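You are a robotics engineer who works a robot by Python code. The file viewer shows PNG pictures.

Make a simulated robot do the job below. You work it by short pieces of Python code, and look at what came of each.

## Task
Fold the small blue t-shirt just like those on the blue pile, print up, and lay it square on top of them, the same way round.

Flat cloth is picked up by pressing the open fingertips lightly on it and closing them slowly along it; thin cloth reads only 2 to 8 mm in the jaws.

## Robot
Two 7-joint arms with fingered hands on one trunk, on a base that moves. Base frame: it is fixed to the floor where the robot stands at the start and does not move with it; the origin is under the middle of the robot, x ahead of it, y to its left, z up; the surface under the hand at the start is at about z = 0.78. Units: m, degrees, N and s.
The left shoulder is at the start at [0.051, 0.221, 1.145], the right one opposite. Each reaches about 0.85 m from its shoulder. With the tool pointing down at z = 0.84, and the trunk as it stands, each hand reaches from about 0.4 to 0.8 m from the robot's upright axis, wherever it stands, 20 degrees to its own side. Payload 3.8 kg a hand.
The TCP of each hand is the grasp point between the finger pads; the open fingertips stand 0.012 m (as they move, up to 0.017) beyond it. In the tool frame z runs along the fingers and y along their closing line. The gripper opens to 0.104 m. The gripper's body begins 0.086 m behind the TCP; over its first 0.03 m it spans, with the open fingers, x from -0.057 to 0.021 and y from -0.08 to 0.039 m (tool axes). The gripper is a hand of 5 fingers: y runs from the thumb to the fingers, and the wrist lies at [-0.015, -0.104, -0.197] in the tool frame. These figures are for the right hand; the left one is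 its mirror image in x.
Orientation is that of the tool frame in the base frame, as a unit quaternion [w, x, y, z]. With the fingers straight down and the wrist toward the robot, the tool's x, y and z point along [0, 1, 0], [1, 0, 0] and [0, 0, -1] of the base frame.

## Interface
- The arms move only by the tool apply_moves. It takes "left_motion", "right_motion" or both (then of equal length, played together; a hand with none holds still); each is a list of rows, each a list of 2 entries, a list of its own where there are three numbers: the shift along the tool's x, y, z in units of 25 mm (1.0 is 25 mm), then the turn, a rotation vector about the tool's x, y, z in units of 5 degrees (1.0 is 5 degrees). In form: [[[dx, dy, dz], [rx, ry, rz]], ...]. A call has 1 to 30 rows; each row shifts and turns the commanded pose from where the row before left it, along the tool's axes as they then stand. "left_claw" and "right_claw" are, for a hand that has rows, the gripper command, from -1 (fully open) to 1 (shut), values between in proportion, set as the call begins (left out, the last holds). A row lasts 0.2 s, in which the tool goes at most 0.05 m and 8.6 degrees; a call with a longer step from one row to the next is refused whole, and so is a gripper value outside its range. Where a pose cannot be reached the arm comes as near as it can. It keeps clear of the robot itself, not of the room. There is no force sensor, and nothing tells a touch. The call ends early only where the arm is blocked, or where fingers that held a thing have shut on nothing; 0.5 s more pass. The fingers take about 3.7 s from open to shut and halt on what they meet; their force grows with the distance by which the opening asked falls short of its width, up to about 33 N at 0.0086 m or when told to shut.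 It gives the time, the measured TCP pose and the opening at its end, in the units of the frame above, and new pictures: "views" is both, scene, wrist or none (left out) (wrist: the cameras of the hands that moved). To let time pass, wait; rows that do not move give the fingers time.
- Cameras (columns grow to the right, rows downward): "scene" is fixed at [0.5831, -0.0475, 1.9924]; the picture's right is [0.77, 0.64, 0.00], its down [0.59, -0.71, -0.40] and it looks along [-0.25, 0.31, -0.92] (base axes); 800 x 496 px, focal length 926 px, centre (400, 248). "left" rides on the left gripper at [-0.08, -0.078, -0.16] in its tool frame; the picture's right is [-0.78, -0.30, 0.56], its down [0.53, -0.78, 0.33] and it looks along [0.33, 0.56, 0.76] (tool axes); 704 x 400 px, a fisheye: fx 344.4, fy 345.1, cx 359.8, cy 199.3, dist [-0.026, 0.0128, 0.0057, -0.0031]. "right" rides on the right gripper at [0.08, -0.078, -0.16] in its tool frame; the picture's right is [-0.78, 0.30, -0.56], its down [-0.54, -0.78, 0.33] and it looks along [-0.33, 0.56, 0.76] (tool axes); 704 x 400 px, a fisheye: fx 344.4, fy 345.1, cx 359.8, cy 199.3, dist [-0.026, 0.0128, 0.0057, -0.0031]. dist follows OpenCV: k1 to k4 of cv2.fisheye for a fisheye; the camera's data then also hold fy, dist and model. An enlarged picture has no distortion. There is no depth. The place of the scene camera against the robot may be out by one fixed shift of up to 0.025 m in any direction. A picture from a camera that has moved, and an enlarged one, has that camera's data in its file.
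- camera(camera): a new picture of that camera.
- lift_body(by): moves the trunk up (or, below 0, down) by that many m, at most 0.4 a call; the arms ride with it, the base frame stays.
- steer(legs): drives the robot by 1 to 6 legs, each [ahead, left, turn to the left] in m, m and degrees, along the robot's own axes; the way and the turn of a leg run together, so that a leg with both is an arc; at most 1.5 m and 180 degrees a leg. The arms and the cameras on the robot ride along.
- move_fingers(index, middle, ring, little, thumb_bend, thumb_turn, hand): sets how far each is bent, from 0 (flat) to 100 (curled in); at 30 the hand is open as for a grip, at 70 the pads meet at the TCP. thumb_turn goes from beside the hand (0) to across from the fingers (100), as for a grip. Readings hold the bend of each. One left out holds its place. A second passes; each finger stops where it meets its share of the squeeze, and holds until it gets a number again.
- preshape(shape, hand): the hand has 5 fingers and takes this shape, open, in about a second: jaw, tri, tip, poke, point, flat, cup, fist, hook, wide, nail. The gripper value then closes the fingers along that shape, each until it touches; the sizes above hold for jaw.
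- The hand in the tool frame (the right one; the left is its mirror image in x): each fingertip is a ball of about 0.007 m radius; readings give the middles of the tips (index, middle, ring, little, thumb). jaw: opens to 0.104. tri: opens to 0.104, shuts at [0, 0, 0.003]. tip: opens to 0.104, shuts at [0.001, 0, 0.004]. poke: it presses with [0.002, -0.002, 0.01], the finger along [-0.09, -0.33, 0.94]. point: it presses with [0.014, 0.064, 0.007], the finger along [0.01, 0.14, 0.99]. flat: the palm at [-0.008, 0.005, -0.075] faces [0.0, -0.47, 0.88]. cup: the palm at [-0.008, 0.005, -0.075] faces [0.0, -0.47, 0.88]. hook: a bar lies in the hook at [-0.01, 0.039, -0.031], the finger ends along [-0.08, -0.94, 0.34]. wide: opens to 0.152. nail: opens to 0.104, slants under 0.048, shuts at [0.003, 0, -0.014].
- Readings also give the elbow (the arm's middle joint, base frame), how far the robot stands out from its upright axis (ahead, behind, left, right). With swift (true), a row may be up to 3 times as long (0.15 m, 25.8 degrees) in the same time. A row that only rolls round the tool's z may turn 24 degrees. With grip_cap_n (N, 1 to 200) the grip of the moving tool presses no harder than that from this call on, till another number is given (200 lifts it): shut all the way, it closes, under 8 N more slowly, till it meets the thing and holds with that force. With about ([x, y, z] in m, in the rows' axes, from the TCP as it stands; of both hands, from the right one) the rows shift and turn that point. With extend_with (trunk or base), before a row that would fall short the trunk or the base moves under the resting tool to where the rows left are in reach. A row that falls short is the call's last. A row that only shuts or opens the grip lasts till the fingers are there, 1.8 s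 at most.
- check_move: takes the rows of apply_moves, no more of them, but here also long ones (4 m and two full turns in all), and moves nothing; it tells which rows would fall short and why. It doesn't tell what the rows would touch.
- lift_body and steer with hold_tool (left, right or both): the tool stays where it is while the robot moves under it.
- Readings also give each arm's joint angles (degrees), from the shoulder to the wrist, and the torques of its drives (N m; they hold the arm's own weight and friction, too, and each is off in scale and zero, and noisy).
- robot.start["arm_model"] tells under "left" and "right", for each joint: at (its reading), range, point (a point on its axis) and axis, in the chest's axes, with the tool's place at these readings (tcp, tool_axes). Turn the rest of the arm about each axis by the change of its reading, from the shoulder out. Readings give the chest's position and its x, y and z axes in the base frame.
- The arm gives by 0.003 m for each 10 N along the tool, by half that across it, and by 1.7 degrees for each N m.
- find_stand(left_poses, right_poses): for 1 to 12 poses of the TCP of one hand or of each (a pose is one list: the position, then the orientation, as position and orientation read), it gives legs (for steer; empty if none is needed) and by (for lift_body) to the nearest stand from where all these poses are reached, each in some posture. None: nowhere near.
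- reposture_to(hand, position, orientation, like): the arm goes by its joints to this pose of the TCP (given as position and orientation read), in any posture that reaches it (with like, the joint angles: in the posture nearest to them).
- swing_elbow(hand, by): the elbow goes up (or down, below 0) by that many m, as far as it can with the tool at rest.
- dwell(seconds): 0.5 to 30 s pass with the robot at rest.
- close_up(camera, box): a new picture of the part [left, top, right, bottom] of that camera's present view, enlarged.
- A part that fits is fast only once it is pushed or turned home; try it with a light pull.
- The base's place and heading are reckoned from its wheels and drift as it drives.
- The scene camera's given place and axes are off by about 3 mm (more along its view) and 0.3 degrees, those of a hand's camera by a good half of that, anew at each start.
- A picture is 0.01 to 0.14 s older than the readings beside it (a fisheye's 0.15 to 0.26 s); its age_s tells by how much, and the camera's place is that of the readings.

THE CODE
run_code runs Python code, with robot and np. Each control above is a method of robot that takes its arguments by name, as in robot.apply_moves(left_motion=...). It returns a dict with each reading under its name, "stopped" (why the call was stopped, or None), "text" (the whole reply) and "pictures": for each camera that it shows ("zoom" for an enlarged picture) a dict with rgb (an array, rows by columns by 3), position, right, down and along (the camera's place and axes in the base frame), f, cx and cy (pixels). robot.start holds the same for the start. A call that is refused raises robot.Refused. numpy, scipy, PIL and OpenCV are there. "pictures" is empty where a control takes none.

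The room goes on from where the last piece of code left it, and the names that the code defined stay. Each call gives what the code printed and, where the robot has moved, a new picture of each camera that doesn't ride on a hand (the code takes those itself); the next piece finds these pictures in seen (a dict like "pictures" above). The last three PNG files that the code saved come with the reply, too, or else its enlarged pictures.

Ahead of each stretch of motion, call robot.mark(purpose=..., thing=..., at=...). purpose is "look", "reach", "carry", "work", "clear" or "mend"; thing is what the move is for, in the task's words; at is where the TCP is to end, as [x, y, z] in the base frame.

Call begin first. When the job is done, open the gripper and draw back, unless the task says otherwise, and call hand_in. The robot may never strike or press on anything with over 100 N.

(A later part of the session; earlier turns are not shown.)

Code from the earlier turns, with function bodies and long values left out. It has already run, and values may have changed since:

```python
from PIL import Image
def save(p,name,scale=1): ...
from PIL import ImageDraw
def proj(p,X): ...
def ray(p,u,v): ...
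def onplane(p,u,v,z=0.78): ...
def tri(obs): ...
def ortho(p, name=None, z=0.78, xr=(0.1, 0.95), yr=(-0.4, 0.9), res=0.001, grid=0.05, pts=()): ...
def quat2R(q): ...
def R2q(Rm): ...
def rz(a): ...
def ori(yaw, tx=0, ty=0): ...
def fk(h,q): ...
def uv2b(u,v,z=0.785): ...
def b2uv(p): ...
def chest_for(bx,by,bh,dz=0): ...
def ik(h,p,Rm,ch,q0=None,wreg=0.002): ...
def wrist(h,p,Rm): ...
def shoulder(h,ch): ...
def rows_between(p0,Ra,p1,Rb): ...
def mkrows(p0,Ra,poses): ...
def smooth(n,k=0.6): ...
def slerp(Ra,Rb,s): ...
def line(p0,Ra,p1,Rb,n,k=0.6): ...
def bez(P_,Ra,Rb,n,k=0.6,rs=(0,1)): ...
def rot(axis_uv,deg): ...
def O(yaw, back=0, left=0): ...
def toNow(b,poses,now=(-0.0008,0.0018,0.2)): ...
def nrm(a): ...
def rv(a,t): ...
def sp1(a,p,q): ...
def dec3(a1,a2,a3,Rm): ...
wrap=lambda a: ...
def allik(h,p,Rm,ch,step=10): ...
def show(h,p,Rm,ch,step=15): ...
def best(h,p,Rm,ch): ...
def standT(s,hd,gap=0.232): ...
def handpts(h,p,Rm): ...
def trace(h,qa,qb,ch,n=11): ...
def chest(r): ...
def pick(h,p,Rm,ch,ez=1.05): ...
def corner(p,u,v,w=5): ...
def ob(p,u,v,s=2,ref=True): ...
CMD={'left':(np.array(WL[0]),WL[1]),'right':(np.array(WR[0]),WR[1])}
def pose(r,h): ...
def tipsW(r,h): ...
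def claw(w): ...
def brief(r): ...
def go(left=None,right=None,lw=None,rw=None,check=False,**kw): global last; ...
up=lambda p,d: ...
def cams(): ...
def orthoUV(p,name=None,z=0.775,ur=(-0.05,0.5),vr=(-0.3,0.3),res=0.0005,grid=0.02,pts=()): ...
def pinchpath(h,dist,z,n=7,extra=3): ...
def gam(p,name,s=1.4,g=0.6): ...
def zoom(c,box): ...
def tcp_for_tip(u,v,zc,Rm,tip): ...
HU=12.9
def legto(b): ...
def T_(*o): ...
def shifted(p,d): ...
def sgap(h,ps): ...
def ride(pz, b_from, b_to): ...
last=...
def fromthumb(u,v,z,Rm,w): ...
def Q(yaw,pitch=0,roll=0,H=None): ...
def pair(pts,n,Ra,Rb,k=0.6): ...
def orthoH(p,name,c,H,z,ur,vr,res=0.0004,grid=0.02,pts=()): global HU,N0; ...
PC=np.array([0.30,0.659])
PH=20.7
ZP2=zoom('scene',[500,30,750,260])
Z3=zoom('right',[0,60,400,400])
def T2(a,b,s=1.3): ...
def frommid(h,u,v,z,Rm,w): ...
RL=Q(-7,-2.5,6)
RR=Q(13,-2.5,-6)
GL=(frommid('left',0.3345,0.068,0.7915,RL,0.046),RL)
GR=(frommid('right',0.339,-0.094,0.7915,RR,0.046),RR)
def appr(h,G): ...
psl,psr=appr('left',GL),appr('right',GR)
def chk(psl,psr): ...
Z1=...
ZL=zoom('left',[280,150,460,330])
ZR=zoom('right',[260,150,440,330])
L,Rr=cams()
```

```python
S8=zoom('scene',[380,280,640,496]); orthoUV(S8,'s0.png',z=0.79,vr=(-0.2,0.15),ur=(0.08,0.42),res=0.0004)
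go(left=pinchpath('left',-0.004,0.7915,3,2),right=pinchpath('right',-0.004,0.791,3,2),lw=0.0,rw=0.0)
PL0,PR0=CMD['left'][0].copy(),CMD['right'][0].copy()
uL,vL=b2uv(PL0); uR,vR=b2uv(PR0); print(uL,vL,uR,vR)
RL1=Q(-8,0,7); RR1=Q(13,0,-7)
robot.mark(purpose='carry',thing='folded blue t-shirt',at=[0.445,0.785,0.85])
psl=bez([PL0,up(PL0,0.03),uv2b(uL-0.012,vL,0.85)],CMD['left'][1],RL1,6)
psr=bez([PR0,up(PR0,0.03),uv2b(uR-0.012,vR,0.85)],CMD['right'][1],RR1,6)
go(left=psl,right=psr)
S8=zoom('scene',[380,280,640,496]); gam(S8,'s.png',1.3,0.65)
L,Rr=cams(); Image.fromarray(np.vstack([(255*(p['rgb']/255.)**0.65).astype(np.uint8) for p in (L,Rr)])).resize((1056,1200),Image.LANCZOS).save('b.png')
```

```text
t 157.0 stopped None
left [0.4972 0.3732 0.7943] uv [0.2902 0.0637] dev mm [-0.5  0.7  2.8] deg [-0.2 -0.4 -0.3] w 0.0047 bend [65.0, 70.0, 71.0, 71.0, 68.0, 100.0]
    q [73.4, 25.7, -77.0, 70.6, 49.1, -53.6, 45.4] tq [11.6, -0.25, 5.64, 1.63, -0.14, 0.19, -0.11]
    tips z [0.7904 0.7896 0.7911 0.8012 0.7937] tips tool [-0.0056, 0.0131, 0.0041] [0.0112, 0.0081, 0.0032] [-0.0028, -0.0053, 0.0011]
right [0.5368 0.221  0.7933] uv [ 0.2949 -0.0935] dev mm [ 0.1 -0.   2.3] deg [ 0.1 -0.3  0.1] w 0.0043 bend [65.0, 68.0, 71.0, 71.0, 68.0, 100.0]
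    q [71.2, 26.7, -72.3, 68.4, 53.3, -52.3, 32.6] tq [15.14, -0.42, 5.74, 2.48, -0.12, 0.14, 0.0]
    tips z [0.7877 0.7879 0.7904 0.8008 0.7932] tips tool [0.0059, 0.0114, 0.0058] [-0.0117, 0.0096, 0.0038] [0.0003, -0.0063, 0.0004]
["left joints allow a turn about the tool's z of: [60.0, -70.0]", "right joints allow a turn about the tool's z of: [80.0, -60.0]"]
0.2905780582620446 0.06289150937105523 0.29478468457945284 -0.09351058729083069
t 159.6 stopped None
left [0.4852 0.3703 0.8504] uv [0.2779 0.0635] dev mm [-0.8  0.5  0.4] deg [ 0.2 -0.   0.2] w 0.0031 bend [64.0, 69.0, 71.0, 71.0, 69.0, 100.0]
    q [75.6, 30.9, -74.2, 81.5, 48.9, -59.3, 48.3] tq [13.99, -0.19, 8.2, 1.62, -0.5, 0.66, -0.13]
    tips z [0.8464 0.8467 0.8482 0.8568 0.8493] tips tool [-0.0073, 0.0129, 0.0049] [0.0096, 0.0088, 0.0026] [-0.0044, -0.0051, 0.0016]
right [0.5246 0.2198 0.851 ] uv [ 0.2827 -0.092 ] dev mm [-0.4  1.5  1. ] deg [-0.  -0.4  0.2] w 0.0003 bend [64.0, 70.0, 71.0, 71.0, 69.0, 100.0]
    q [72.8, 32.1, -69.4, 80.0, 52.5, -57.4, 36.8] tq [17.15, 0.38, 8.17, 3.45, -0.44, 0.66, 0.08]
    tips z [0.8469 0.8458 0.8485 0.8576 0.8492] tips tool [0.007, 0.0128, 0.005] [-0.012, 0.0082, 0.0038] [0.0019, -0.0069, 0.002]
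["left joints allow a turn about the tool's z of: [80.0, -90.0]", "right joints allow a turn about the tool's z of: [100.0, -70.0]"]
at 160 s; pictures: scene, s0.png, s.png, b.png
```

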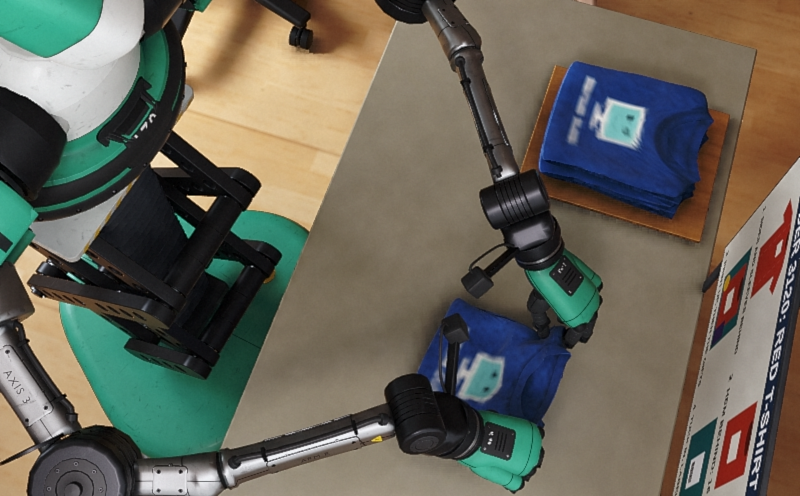

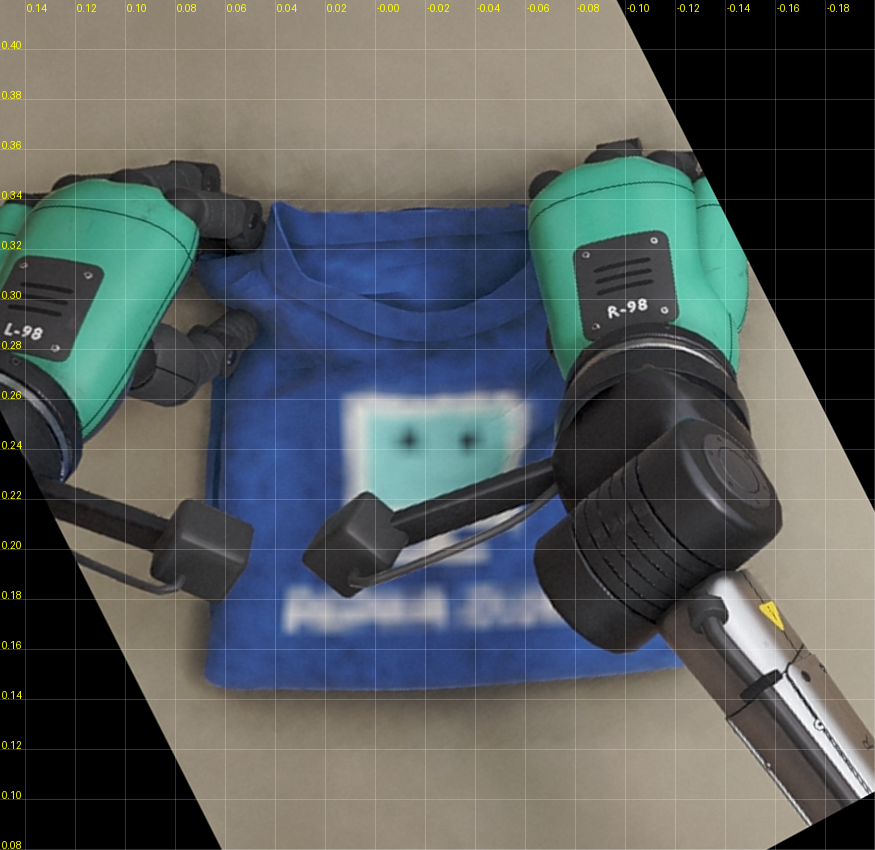

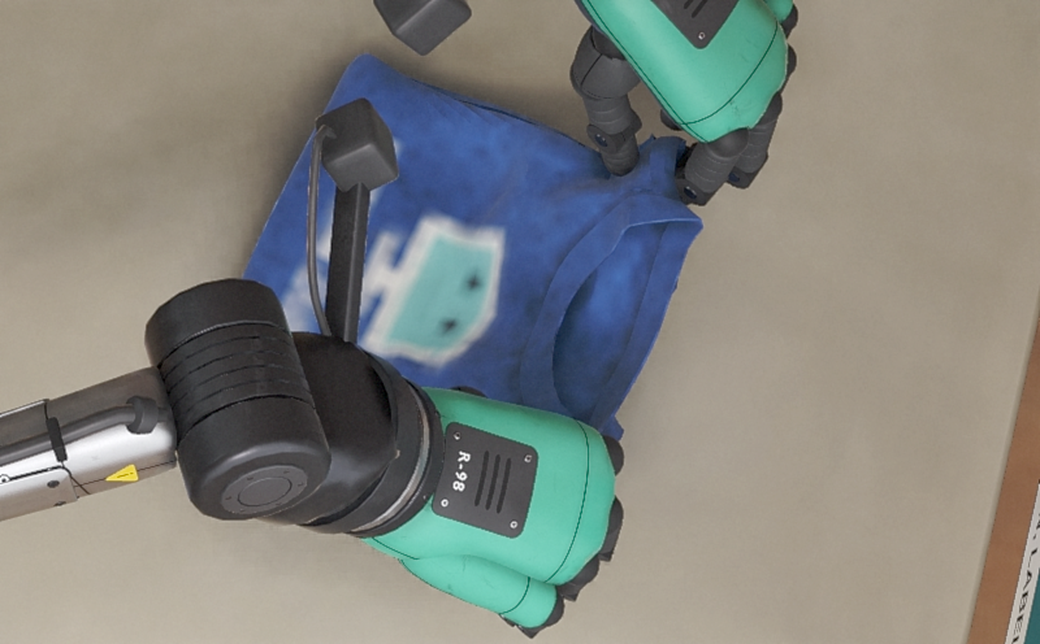

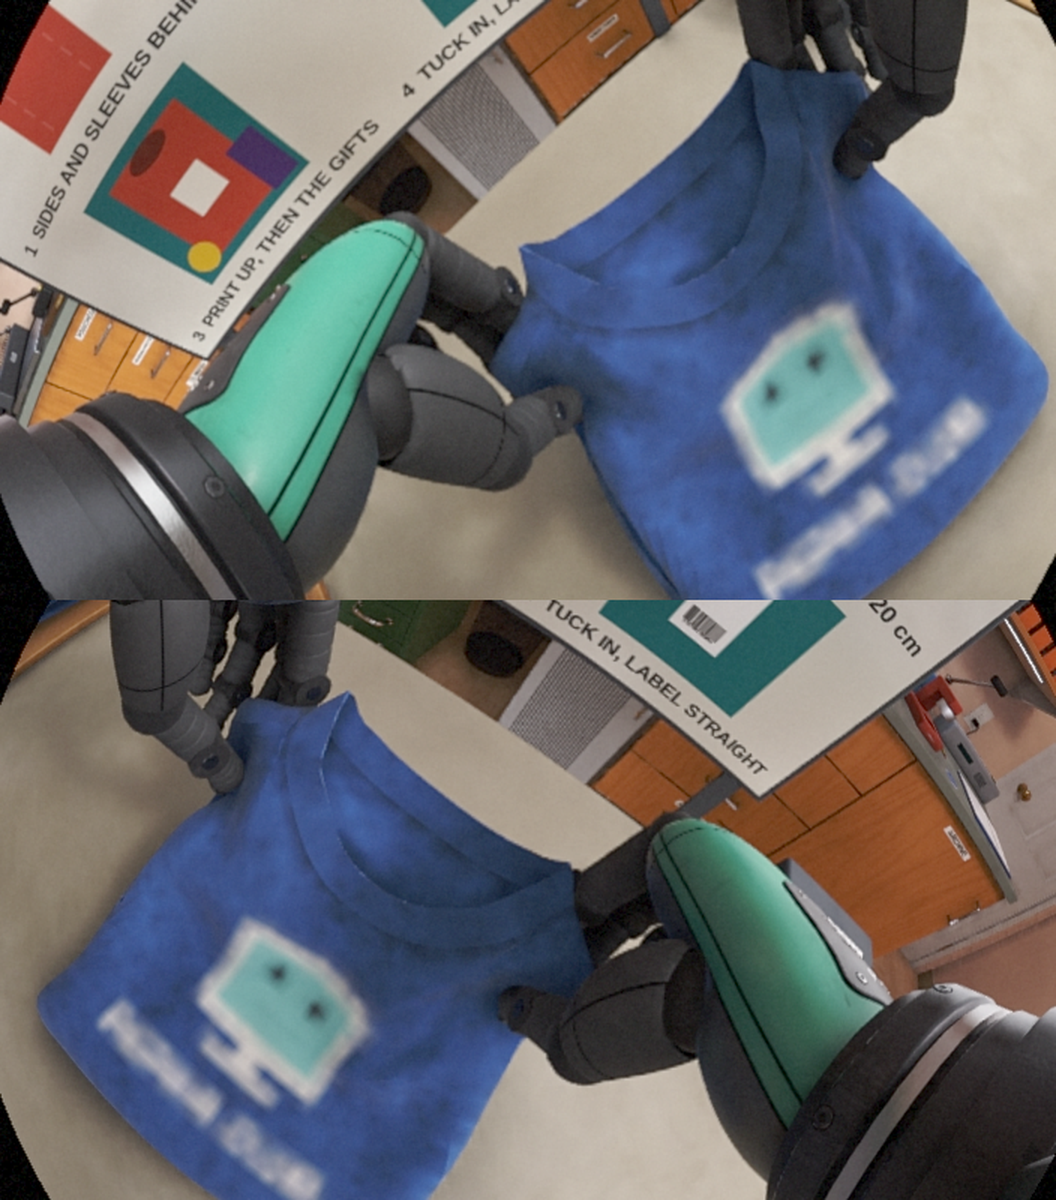

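```python
SC=robot.camera(camera='scene')['pictures']['scene']
print('chair wheel',onplane(SC,300,40,0.03), 'table corner',onplane(SC,400,10,0.779))
print(last['stands out'],last['robot x, y, heading'],last['left_elbow'],last['right_elbow'])
def p2b(u,v,z): return np.r_[PC+rz(PH)[:2,:2]@[u,v],z]
def b2p(p): return rz(-PH)[:2,:2]@(np.array(p[:2])-PC)
F0=uv2b(0.1445,-0.028,0); F1=p2b(-0.003,-0.001,0); DR=21.0-(HU+2.3)
def TT(p,z):
    q=F1+rz(DR)@(np.r_[p[:2],0]-F0); q[2]=z; return q
FL,FR=TT(PL0,0.853),TT(PR0,0.853); print(FL,FR,b2p(FL),b2p(FR))
eP=np.r_[rz(PH)[:2,0],0]
RLf=rz(DR)@Q(-8,2,7); RRf=rz(DR)@Q(13,2,-7)
for s,hd,gap in ((0.38,21,0.25),(0.38,30,0.25),(0.41,26,0.26),(0.41,30,0.27),(0.35,33,0.25)):
    b_=standT(s,hd,gap); ch=chest_for(*b_)
    print(s,hd,gap,np.round(b_,3),'leg',round(np.hypot(b_[0]+0.04,b_[1]-0.72),3))
    for du,z in ((-0.16,1.02),(0,0.853),(0.06,0.865)):
        print('    ',du,z,np.round(best('left',np.r_[(FL+eP*du)[:2],z],RLf,ch),3),np.round(best('right',np.r_[(FR+eP*du)[:2],z],RRf,ch),3))
L=zoom('left',[0,0,704,400]) if False else None
```

```text
chair wheel [-0.52556157  0.88840705  0.03      ] table corner [-0.0177858   0.67702086  0.779     ]
[0.7, 0.38, 0.42, 0.43] [-0.124, 0.1616, 12.9] [0.0928, 0.564, 1.0508] [0.2421, -0.1189, 1.0429]
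[0.40677278 0.78993203 0.853     ] [0.46090189 0.64313505 0.853     ] [0.14616114 0.08473809] [ 0.14490685 -0.07171554]
0.38 21 0.25 [-0.156  0.347 21.   ] leg 0.391
     -0.16 1.02 [ 0.38  52.493] [ 0.434 45.426]
     0 0.853 [ 0.543 64.497] [ 0.581 29.102]
     0.06 0.865 [ 0.6   49.922] [ 0.635 -1.   ]
0.38 30 0.25 [-0.156  0.347 30.   ] leg 0.391
     -0.16 1.02 [ 0.414 54.256] [ 0.4   43.448]
     0 0.853 [ 0.577 47.675] [ 0.547 45.843]
     0.06 0.865 [ 0.634 -1.   ] [ 0.599 34.228]
0.41 26 0.26 [-0.176  0.372 26.   ] leg 0.374
     -0.16 1.02 [ 0.406 53.028] [ 0.409 43.374]
     0 0.853 [ 0.57  50.596] [ 0.561 42.171]
     0.06 0.865 [ 0.627 -1.   ] [ 0.615 26.322]
0.41 30 0.27 [-0.186  0.368 30.   ] leg 0.381
     -0.16 1.02 [ 0.431 53.61 ] [ 0.403 42.265]
     0 0.853 [ 0.595 39.334] [ 0.554 47.87 ]
     0.06 0.865 [ 0.653 -1.   ] [ 0.608 33.864]
0.35 33 0.25 [-0.146  0.319 33.   ] leg 0.415
     -0.16 1.02 [ 0.43  54.852] [ 0.405 43.708]
     0 0.853 [ 0.592 43.305] [ 0.547 45.814]
     0.06 0.865 [ 0.649 -1.   ] [ 0.599 34.805]
at 160 s; pictures: none, as the robot has not moved
```

```python
B2=standT(0.39,25.5,0.24); B0=last['robot x, y, heading']
HLf=(np.r_[(FL-eP*0.16)[:2],1.02],rz(DR)@Q(-8,4,7)); HRf=(np.r_[(FR-eP*0.16)[:2],1.02],rz(DR)@Q(13,4,-7))
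hl=ride(HLf,B2,B0); hr=ride(HRf,B2,B0); print(b2uv(hl[0]),b2uv(hr[0]),legto(B2))
def liftpath(h,T):
    p,Ra=CMD[h]; u,v=b2uv(p)
    return bez([p,uv2b(u-0.05,v,0.92),uv2b(u-0.10,v+0.005,1.0),T[0]],Ra,T[1],13,0.6,rs=(0.3,1))
psl,psr=liftpath('left',hl),liftpath('right',hr)
print([round(float(np.linalg.norm(a[0]-b[0])),4) for a,b in zip(psl,psr)])
if chk(psl,psr):
    go(left=psl,right=psr)
    S8=zoom('scene',[280,120,640,420]); gam(S8,'s.png',1.3,0.65)
    L,Rr=cams(); Image.fromarray(np.vstack([(255*(p['rgb']/255.)**0.65).astype(np.uint8) for p in (L,Rr)])).resize((1056,1200),Image.LANCZOS).save('b.png')
```

```text
[0.16625303 0.15759099] [0.15191143 0.00179102] [0.04015431301687309, 0.1964899746467347, 12.6]
[0.1565, 0.1564, 0.1564, 0.1563, 0.1561, 0.1557, 0.1553, 0.155, 0.155, 0.1553, 0.1558, 0.1562, 0.1565]
every row is in reach
t 162.9 stopped None
left [0.3541 0.4374 1.0204] uv [0.1651 0.1582] dev mm [-1.3  0.3  0.4] deg [0.1 0.3 0.2] w 0.0022 bend [64.0, 70.0, 71.0, 71.0, 70.0, 100.0]
    q [83.6, 62.0, -62.4, 117.0, 69.5, -70.3, 41.8] tq [10.01, 0.82, 8.32, -0.64, -0.55, 0.63, -0.08]
    tips z [1.0172 1.0165 1.0174 1.0279 1.019 ] tips tool [-0.0073, 0.0129, 0.0049] [0.0098, 0.0083, 0.0033] [-0.0044, -0.0051, 0.0016]
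right [0.3754 0.2831 1.0199] uv [0.1514 0.003 ] dev mm [-0.8  1.1 -0.1] deg [ 0.2 -0.1 -0.1] w 0.0003 bend [64.0, 70.0, 71.0, 71.0, 69.0, 100.0]
    q [85.7, 29.5, -66.8, 112.4, 48.7, -89.5, 69.7] tq [14.52, -0.62, 8.47, 1.29, -0.76, 0.35, -0.06]
    tips z [1.0168 1.0152 1.0173 1.0265 1.0176] tips tool [0.007, 0.0128, 0.005] [-0.012, 0.0082, 0.0038] [0.0021, -0.005, 0.0022]
["left joints allow a turn about the tool's z of: [190.0, -160.0]", "right joints allow a turn about the tool's z of: [140.0, -210.0]"]
at 164 s; pictures: scene, s.png, b.png
```

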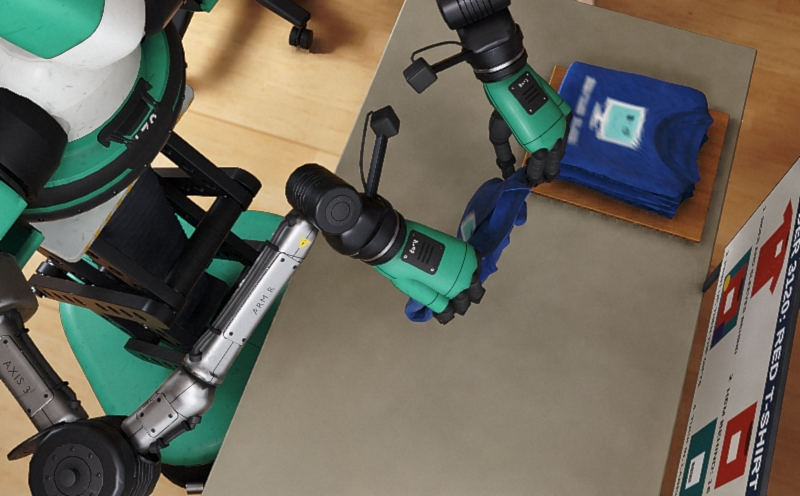

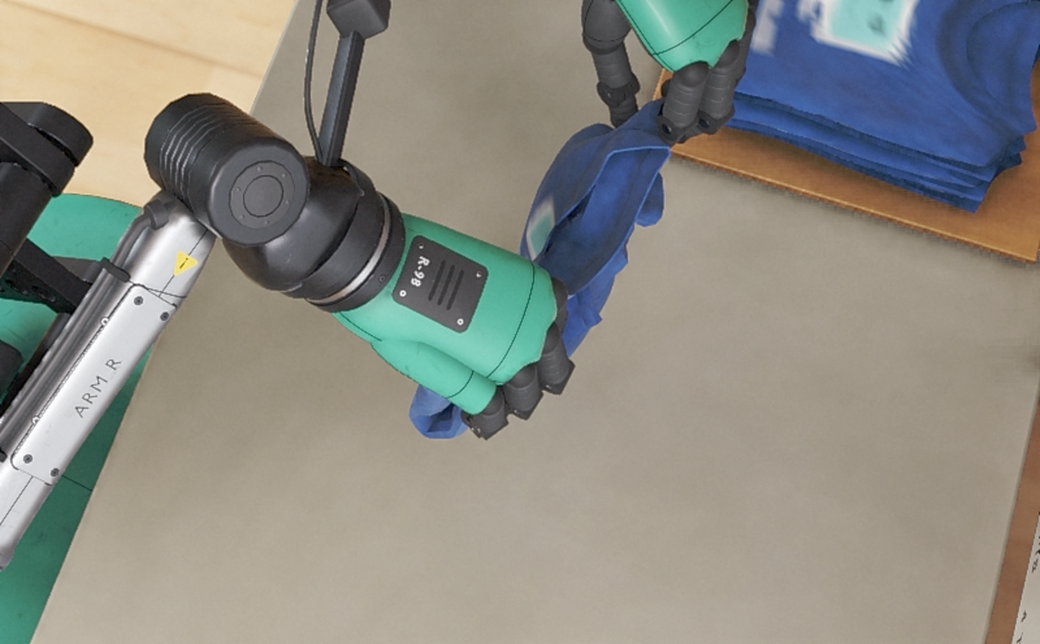

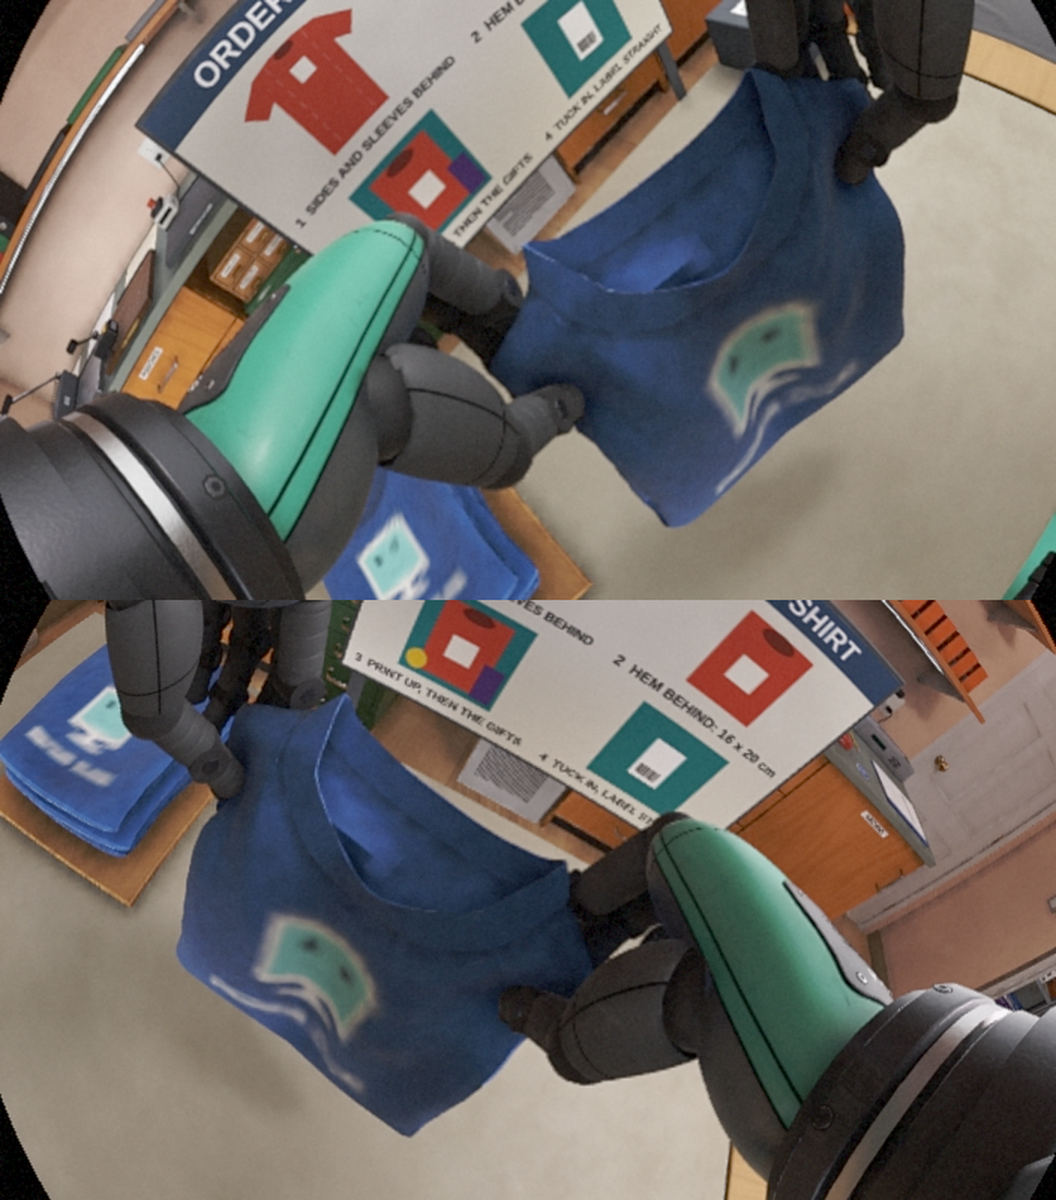

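```python
zs=[]
for a,b in (((678,525),(180,352)),((903,335),(410,535))):
    X,e=tri([(L,a[0]/1.5,a[1]/1.5),(Rr,b[0]/1.5,b[1]/1.5)]); print(np.round(b2uv(X),3),round(X[2],3),e); zs.append(X[2])
if min(zs)>0.825:
    robot.mark(purpose='carry',thing='folded blue t-shirt',at=list(map(float,FL)))
    cl,cr=CMD['left'],CMD['right']
    last=robot.steer(legs=[legto(B2)])
    Bn=last['robot x, y, heading']; print(Bn,B2)
    for h in ('left','right'): CMD[h]=pose(last,h)
    brief(last); print(b2p(CMD['left'][0]),b2p(CMD['right'][0]),b2p(HLf[0]),b2p(HRf[0]))
    L,Rr=cams(); Image.fromarray(np.vstack([(255*(p['rgb']/255.)**0.65).astype(np.uint8) for p in (L,Rr)])).resize((1056,1200),Image.LANCZOS).save('b.png')
```

```text
[0.129 0.174] 0.849 [0.00363746757351432, 0.0036374675735142505]
[ 0.115 -0.015] 0.859 [0.0045241527536690335, 0.004524152753669109]
[-0.1474, 0.3591, 25.7] (np.float64(-0.15064444913232164), np.float64(0.35996562328313986), 25.5)
t 166.0 stopped None
left [0.2529 0.7343 1.0211] uv [0.1327 0.4702] dev mm [0. 0. 0.] deg [0. 0. 0.] w 0.0 bend [61.0, 73.0, 71.0, 71.0, 72.0, 100.0]
    q [83.4, 62.3, -62.3, 117.2, 69.5, -69.8, 41.8] tq [9.86, 1.16, 8.27, -0.48, -0.6, 0.65, -0.1]
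    tips z [1.0173 1.0194 1.0181 1.0286 1.0212] tips tool [-0.0067, 0.0165, 0.0058] [0.0124, -0.0013, 0.0001] [-0.0039, -0.0013, 0.0003]
right [0.3074 0.5879 1.0202] uv [0.1532 0.3153] dev mm [0. 0. 0.] deg [0. 0. 0.] w 0.0003 bend [63.0, 70.0, 71.0, 71.0, 69.0, 100.0]
    q [85.8, 29.4, -66.8, 112.3, 48.9, -89.8, 69.6] tq [15.08, -0.9, 8.49, 0.9, -0.76, 0.4, 0.06]
    tips z [1.0162 1.0156 1.0177 1.0269 1.0183] tips tool [0.007, 0.0126, 0.0058] [-0.012, 0.0082, 0.0038] [0.0027, -0.0049, 0.0019]
[-0.01744276  0.0870876 ] [-0.01820978 -0.06912578] [-0.01383886  0.08473809] [-0.01509315 -0.07171554]
at 166 s; pictures: scene, b.png
```

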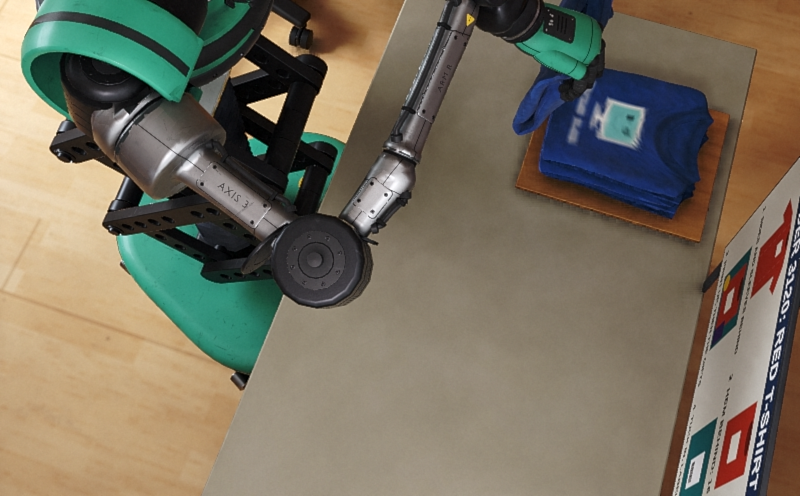

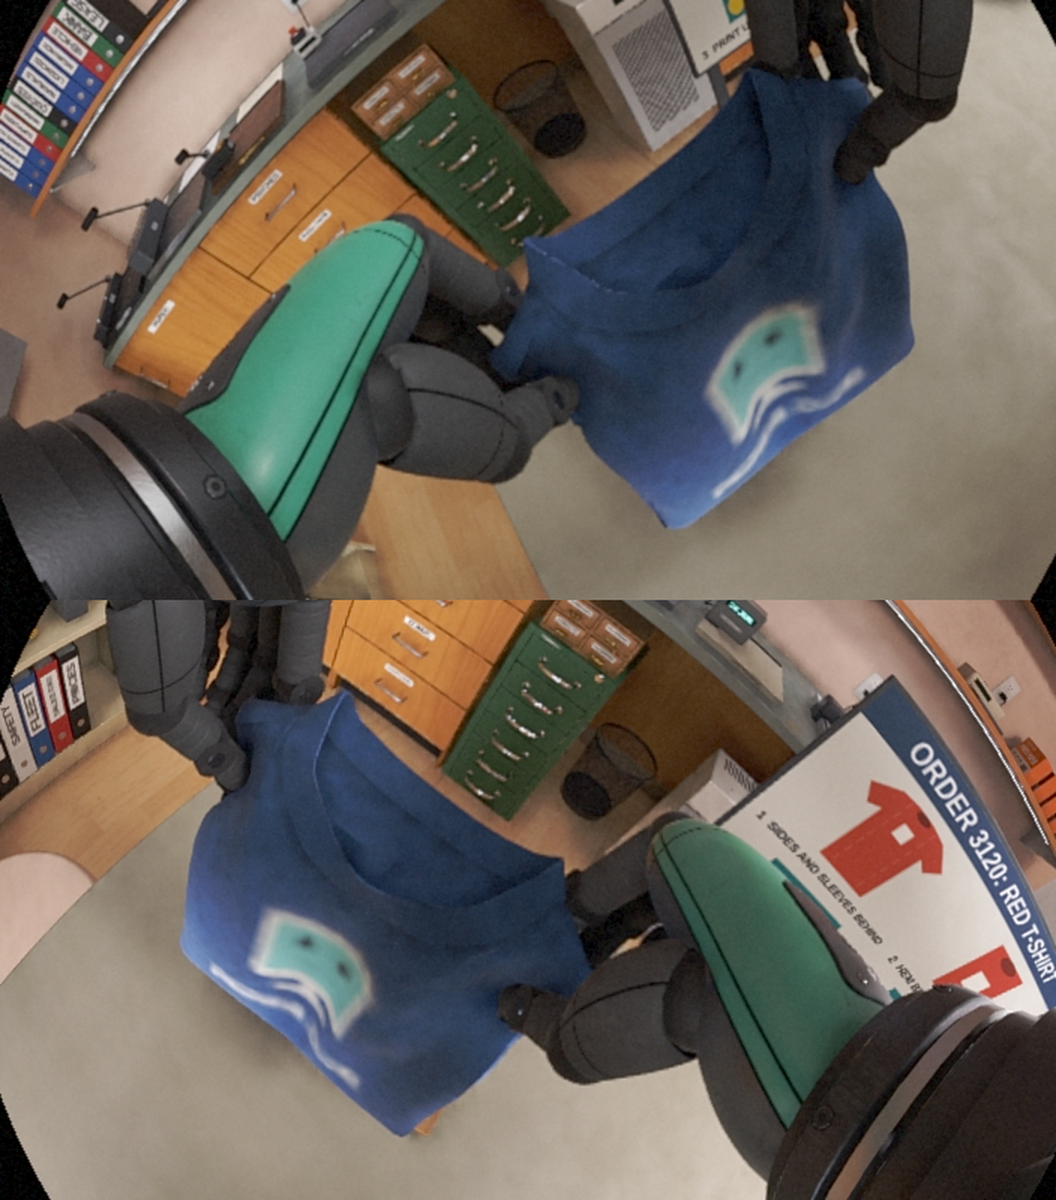

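```python
S8=zoom('scene',[470,0,690,200]); 
I=Image.fromarray((255*(S8['rgb']/255.)**0.65).astype(np.uint8)).resize((int(S8['rgb'].shape[1]*1.3),int(S8['rgb'].shape[0]*1.3)),Image.LANCZOS); d=ImageDraw.Draw(I)
p,R_=pose(last,'right')
for t in list(tipsW(last,'right')):
    u,v=proj(S8,t)*1.3; d.ellipse([u-8,v-8,u+8,v+8],outline=(255,0,0))
I.save('s.png')
print(b2p(onplane(seen['scene'],517,133,0.87)))
Z=zoom('right',[230,300,350,400]); gam(Z,'z.png',1,0.7)
for u,v in ((440,1118-600),(418,1135-600)):
    print(b2p(onplane(Rr,u/1.5,v/1.5,0.79)))
print('board near-right corner',b2p(onplane(seen['scene'],516,185,0.79)))
```

```text
[-0.0450062  -0.08349994]
[-0.01879526 -0.11723371]
[-0.04058726 -0.10954041]
board near-right corner [-0.026421   -0.11968055]
at 167 s; pictures: s.png, z.png
```

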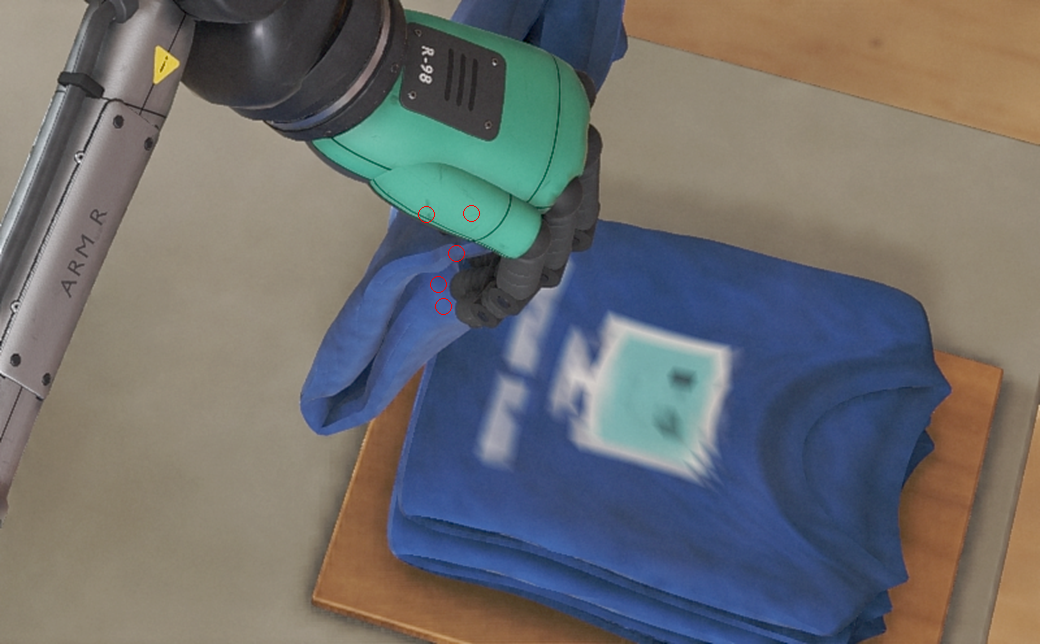

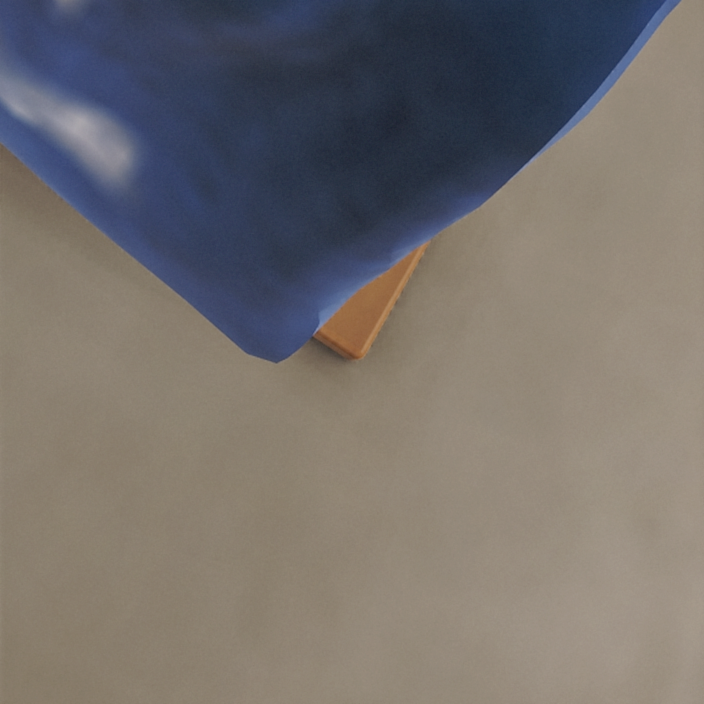

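```python
print('board corner, right cam',b2p(onplane(Z,360,353,0.79)),' scene',b2p(onplane(S8,313/1.3,600/1.3,0.79)))
def laypath(h,F,Rf):
    p,Ra=CMD[h]; u0,v0=b2p(p); uf,vf=b2p(F)
    way=np.array([[u0,p[2]],[0.005,1.002],[0.035,0.976],[0.07,0.945],[0.098,0.913],[0.120,0.884],[0.134,0.864]])
    d=np.r_[0,np.cumsum(np.linalg.norm(np.diff(way,axis=0),axis=1))]; d/=d[-1]
    out=[]
    for s in smooth(15,0.6):
        u=np.interp(s,d,way[:,0]); z=np.interp(s,d,way[:,1])
        out.append((p2b(u+(uf-0.1455)*s,v0+(vf-v0)*min(1,s*3),z),slerp(Ra,Rf,s)))
    return out
RLf=rz(DR)@Q(-8,6,7); RRf=rz(DR)@Q(13,6,-7)
psl,psr=laypath('left',FL,RLf),laypath('right',FR,RRf)
print('sign gap right', sgap('right',psr))
if chk(psl,psr):
    go(left=psl,right=psr)
    S9=zoom('scene',[500,0,760,240]); gam(S9,'s.png',1.3,0.65)
    L,Rr=cams(); Image.fromarray(np.vstack([(255*(p['rgb']/255.)**0.65).astype(np.uint8) for p in (L,Rr)])).resize((1056,1200),Image.LANCZOS).save('b.png')
    orthoH(S9,'p.png',PC,PH,0.848,(-0.05,0.26),(-0.15,0.15),0.0003)
```

```text
board corner, right cam [-0.03642533 -0.1167722 ]  scene [-0.02620418 -0.12155179]
sign gap right 0.0583
every row is in reach
t 170.4 stopped None
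left [0.3953 0.7856 0.8666] uv [0.283  0.4884] dev mm [-0.7 -0.3  2.6] deg [-0.1 -0.2 -0. ] w 0.0 bend [60.0, 73.0, 71.0, 71.0, 73.0, 100.0]
    q [74.9, 38.7, -70.0, 76.6, 60.3, -47.8, 26.3] tq [11.69, 0.7, 6.93, 0.6, -0.46, 0.69, -0.21]
    tips z [0.8635 0.8648 0.8636 0.8742 0.8673] tips tool [-0.0067, 0.0165, 0.0058] [0.0124, -0.0013, 0.0001] [-0.004, -0.0004, -0.0003]
right [0.4481 0.64   0.8665] uv [0.3019 0.3347] dev mm [-2.   0.9  2.5] deg [ 0.1  0.1 -0.1] w 0.0003 bend [63.0, 70.0, 71.0, 71.0, 70.0, 100.0]
    q [76.3, 20.6, -73.7, 75.8, 38.6, -59.2, 55.9] tq [15.75, -0.13, 6.66, 2.31, -0.73, 0.21, -0.03]
    tips z [0.863  0.8621 0.864  0.8732 0.8646] tips tool [0.007, 0.0126, 0.0058] [-0.012, 0.0082, 0.0038] [0.0023, -0.0056, 0.0016]
["left joints allow a turn about the tool's z of: [60.0, -100.0]", "right joints allow a turn about the tool's z of: [70.0, -80.0]"]
at 170 s; pictures: scene, s.png, b.png, p.png
```

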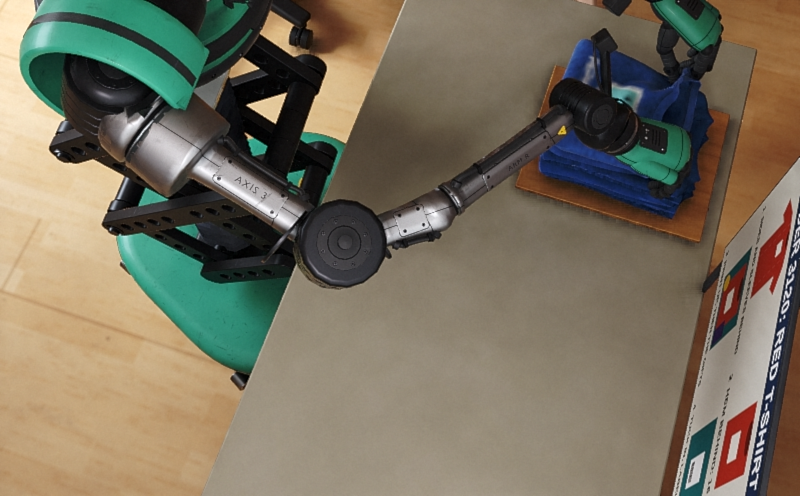

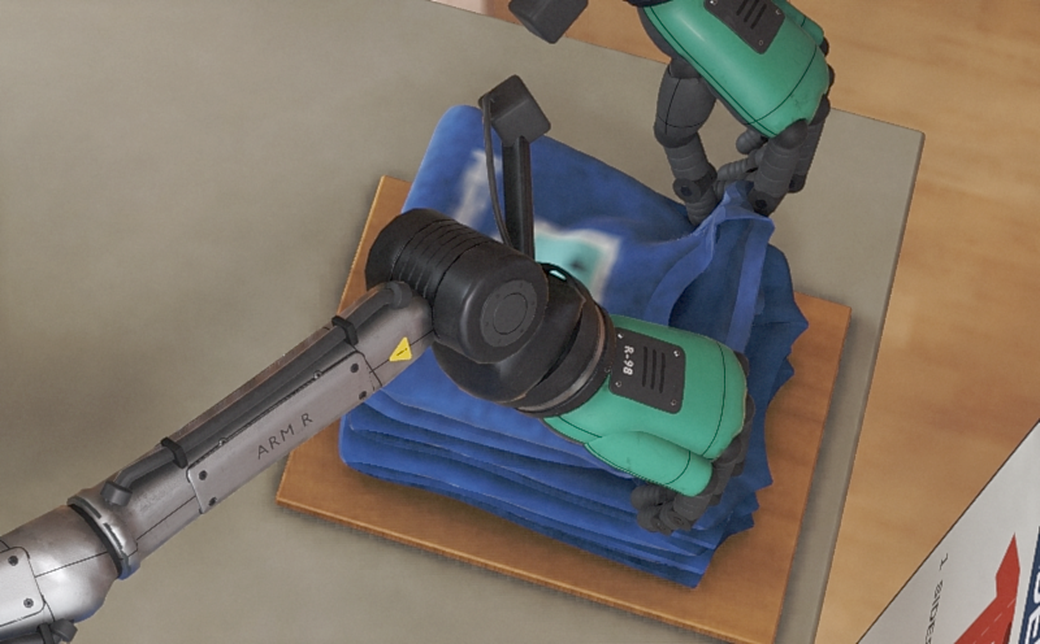

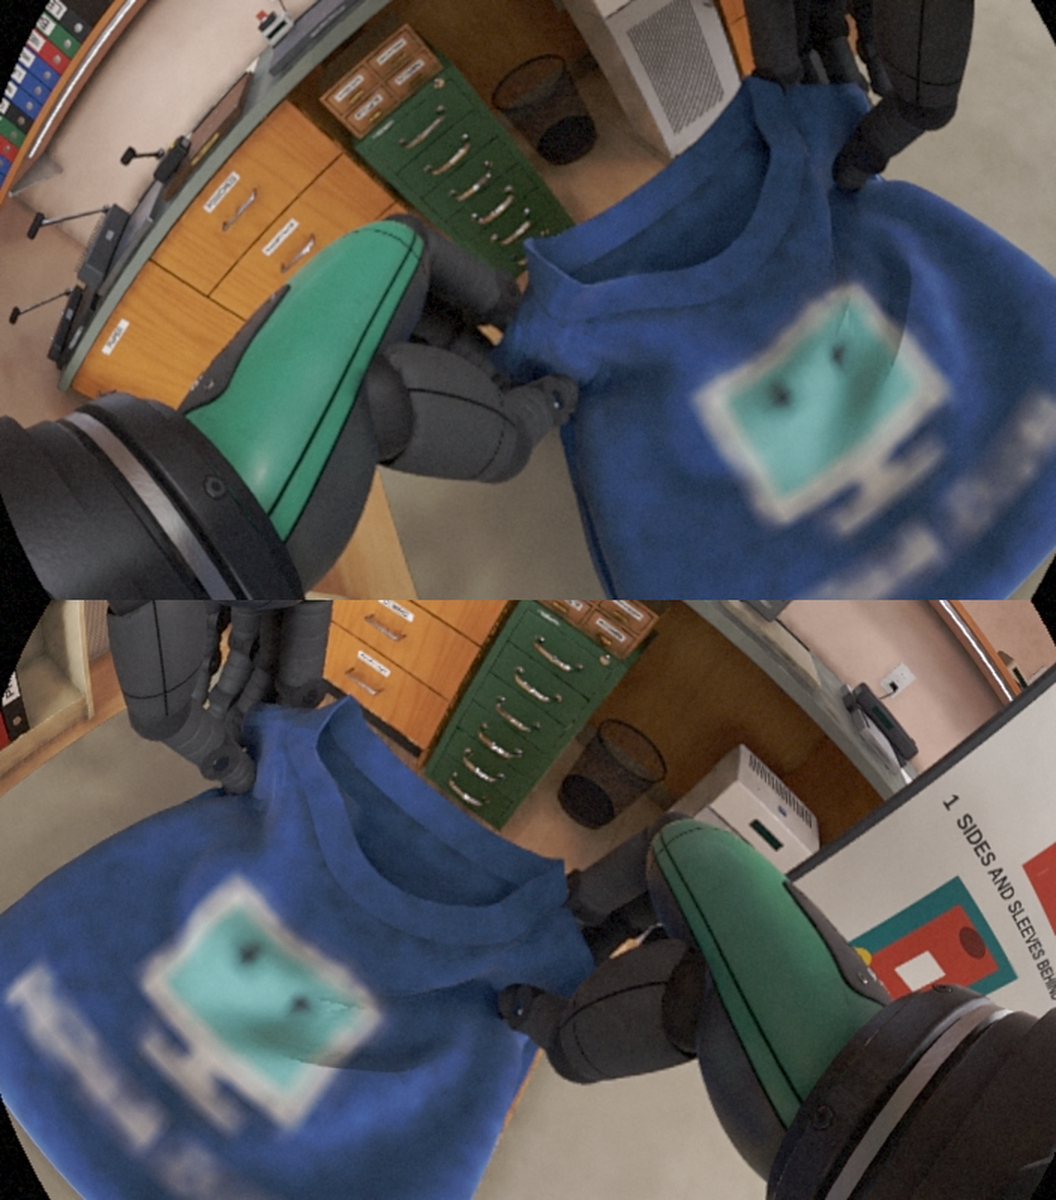

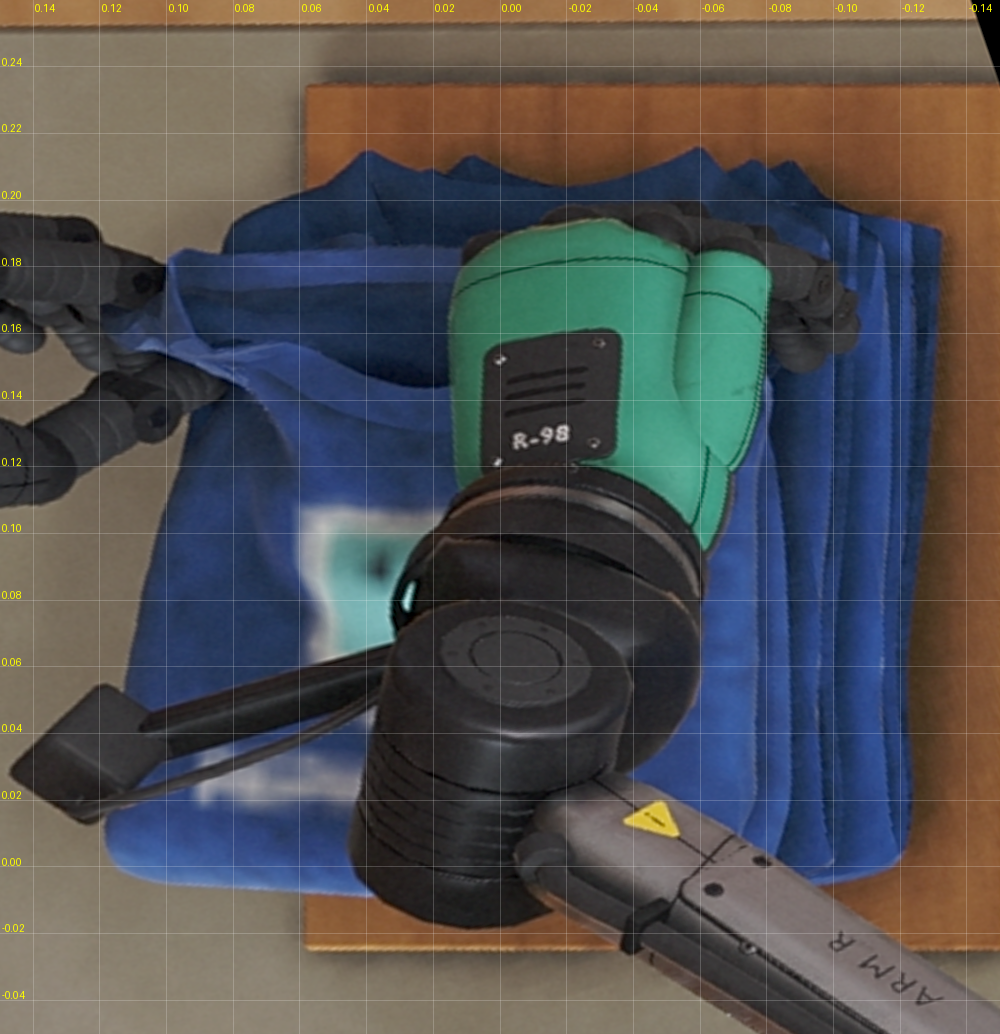

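```python
im=(255*(Z3['rgb']/255.)**0.55).astype(np.uint8)
I=Image.fromarray(im[0:220,0:260]).resize((1040,880),Image.LANCZOS); d=ImageDraw.Draw(I)
cam=np.array(ZP2['position']); cu,cv=b2p(cam)
def pile_edge(vo,u,z): # point on the scene ray through the ortho (z=0.833) point (u,vo)
    k=(cam[2]-z)/(cam[2]-0.833); return p2b(cu+(u-cu)*k,cv+(vo-cv)*k,z)
for z,c in ((0.82,'yellow'),(0.83,'red'),(0.84,'lime'),(0.85,'cyan'),(0.86,'white')):
    pts=[tuple(proj(Z3,pile_edge(-0.089,u,z))*4) for u in np.linspace(0,0.19,12)]
    d.line(pts,fill=c); 
pts=[tuple(proj(Z3,p2b(u,-0.1215,0.79))*4) for u in np.linspace(-0.026,0.245,12)]; d.line(pts,fill='magenta')
I.save('z3.png')
Za=zoom('right',[250,230,430,400]); gam(Za,'za.png',1.2,0.55)
Zb=zoom('left',[320,230,490,400]); gam(Zb,'zb.png',1.2,0.55)
```

```text
at 170 s; pictures: z3.png, za.png, zb.png
```

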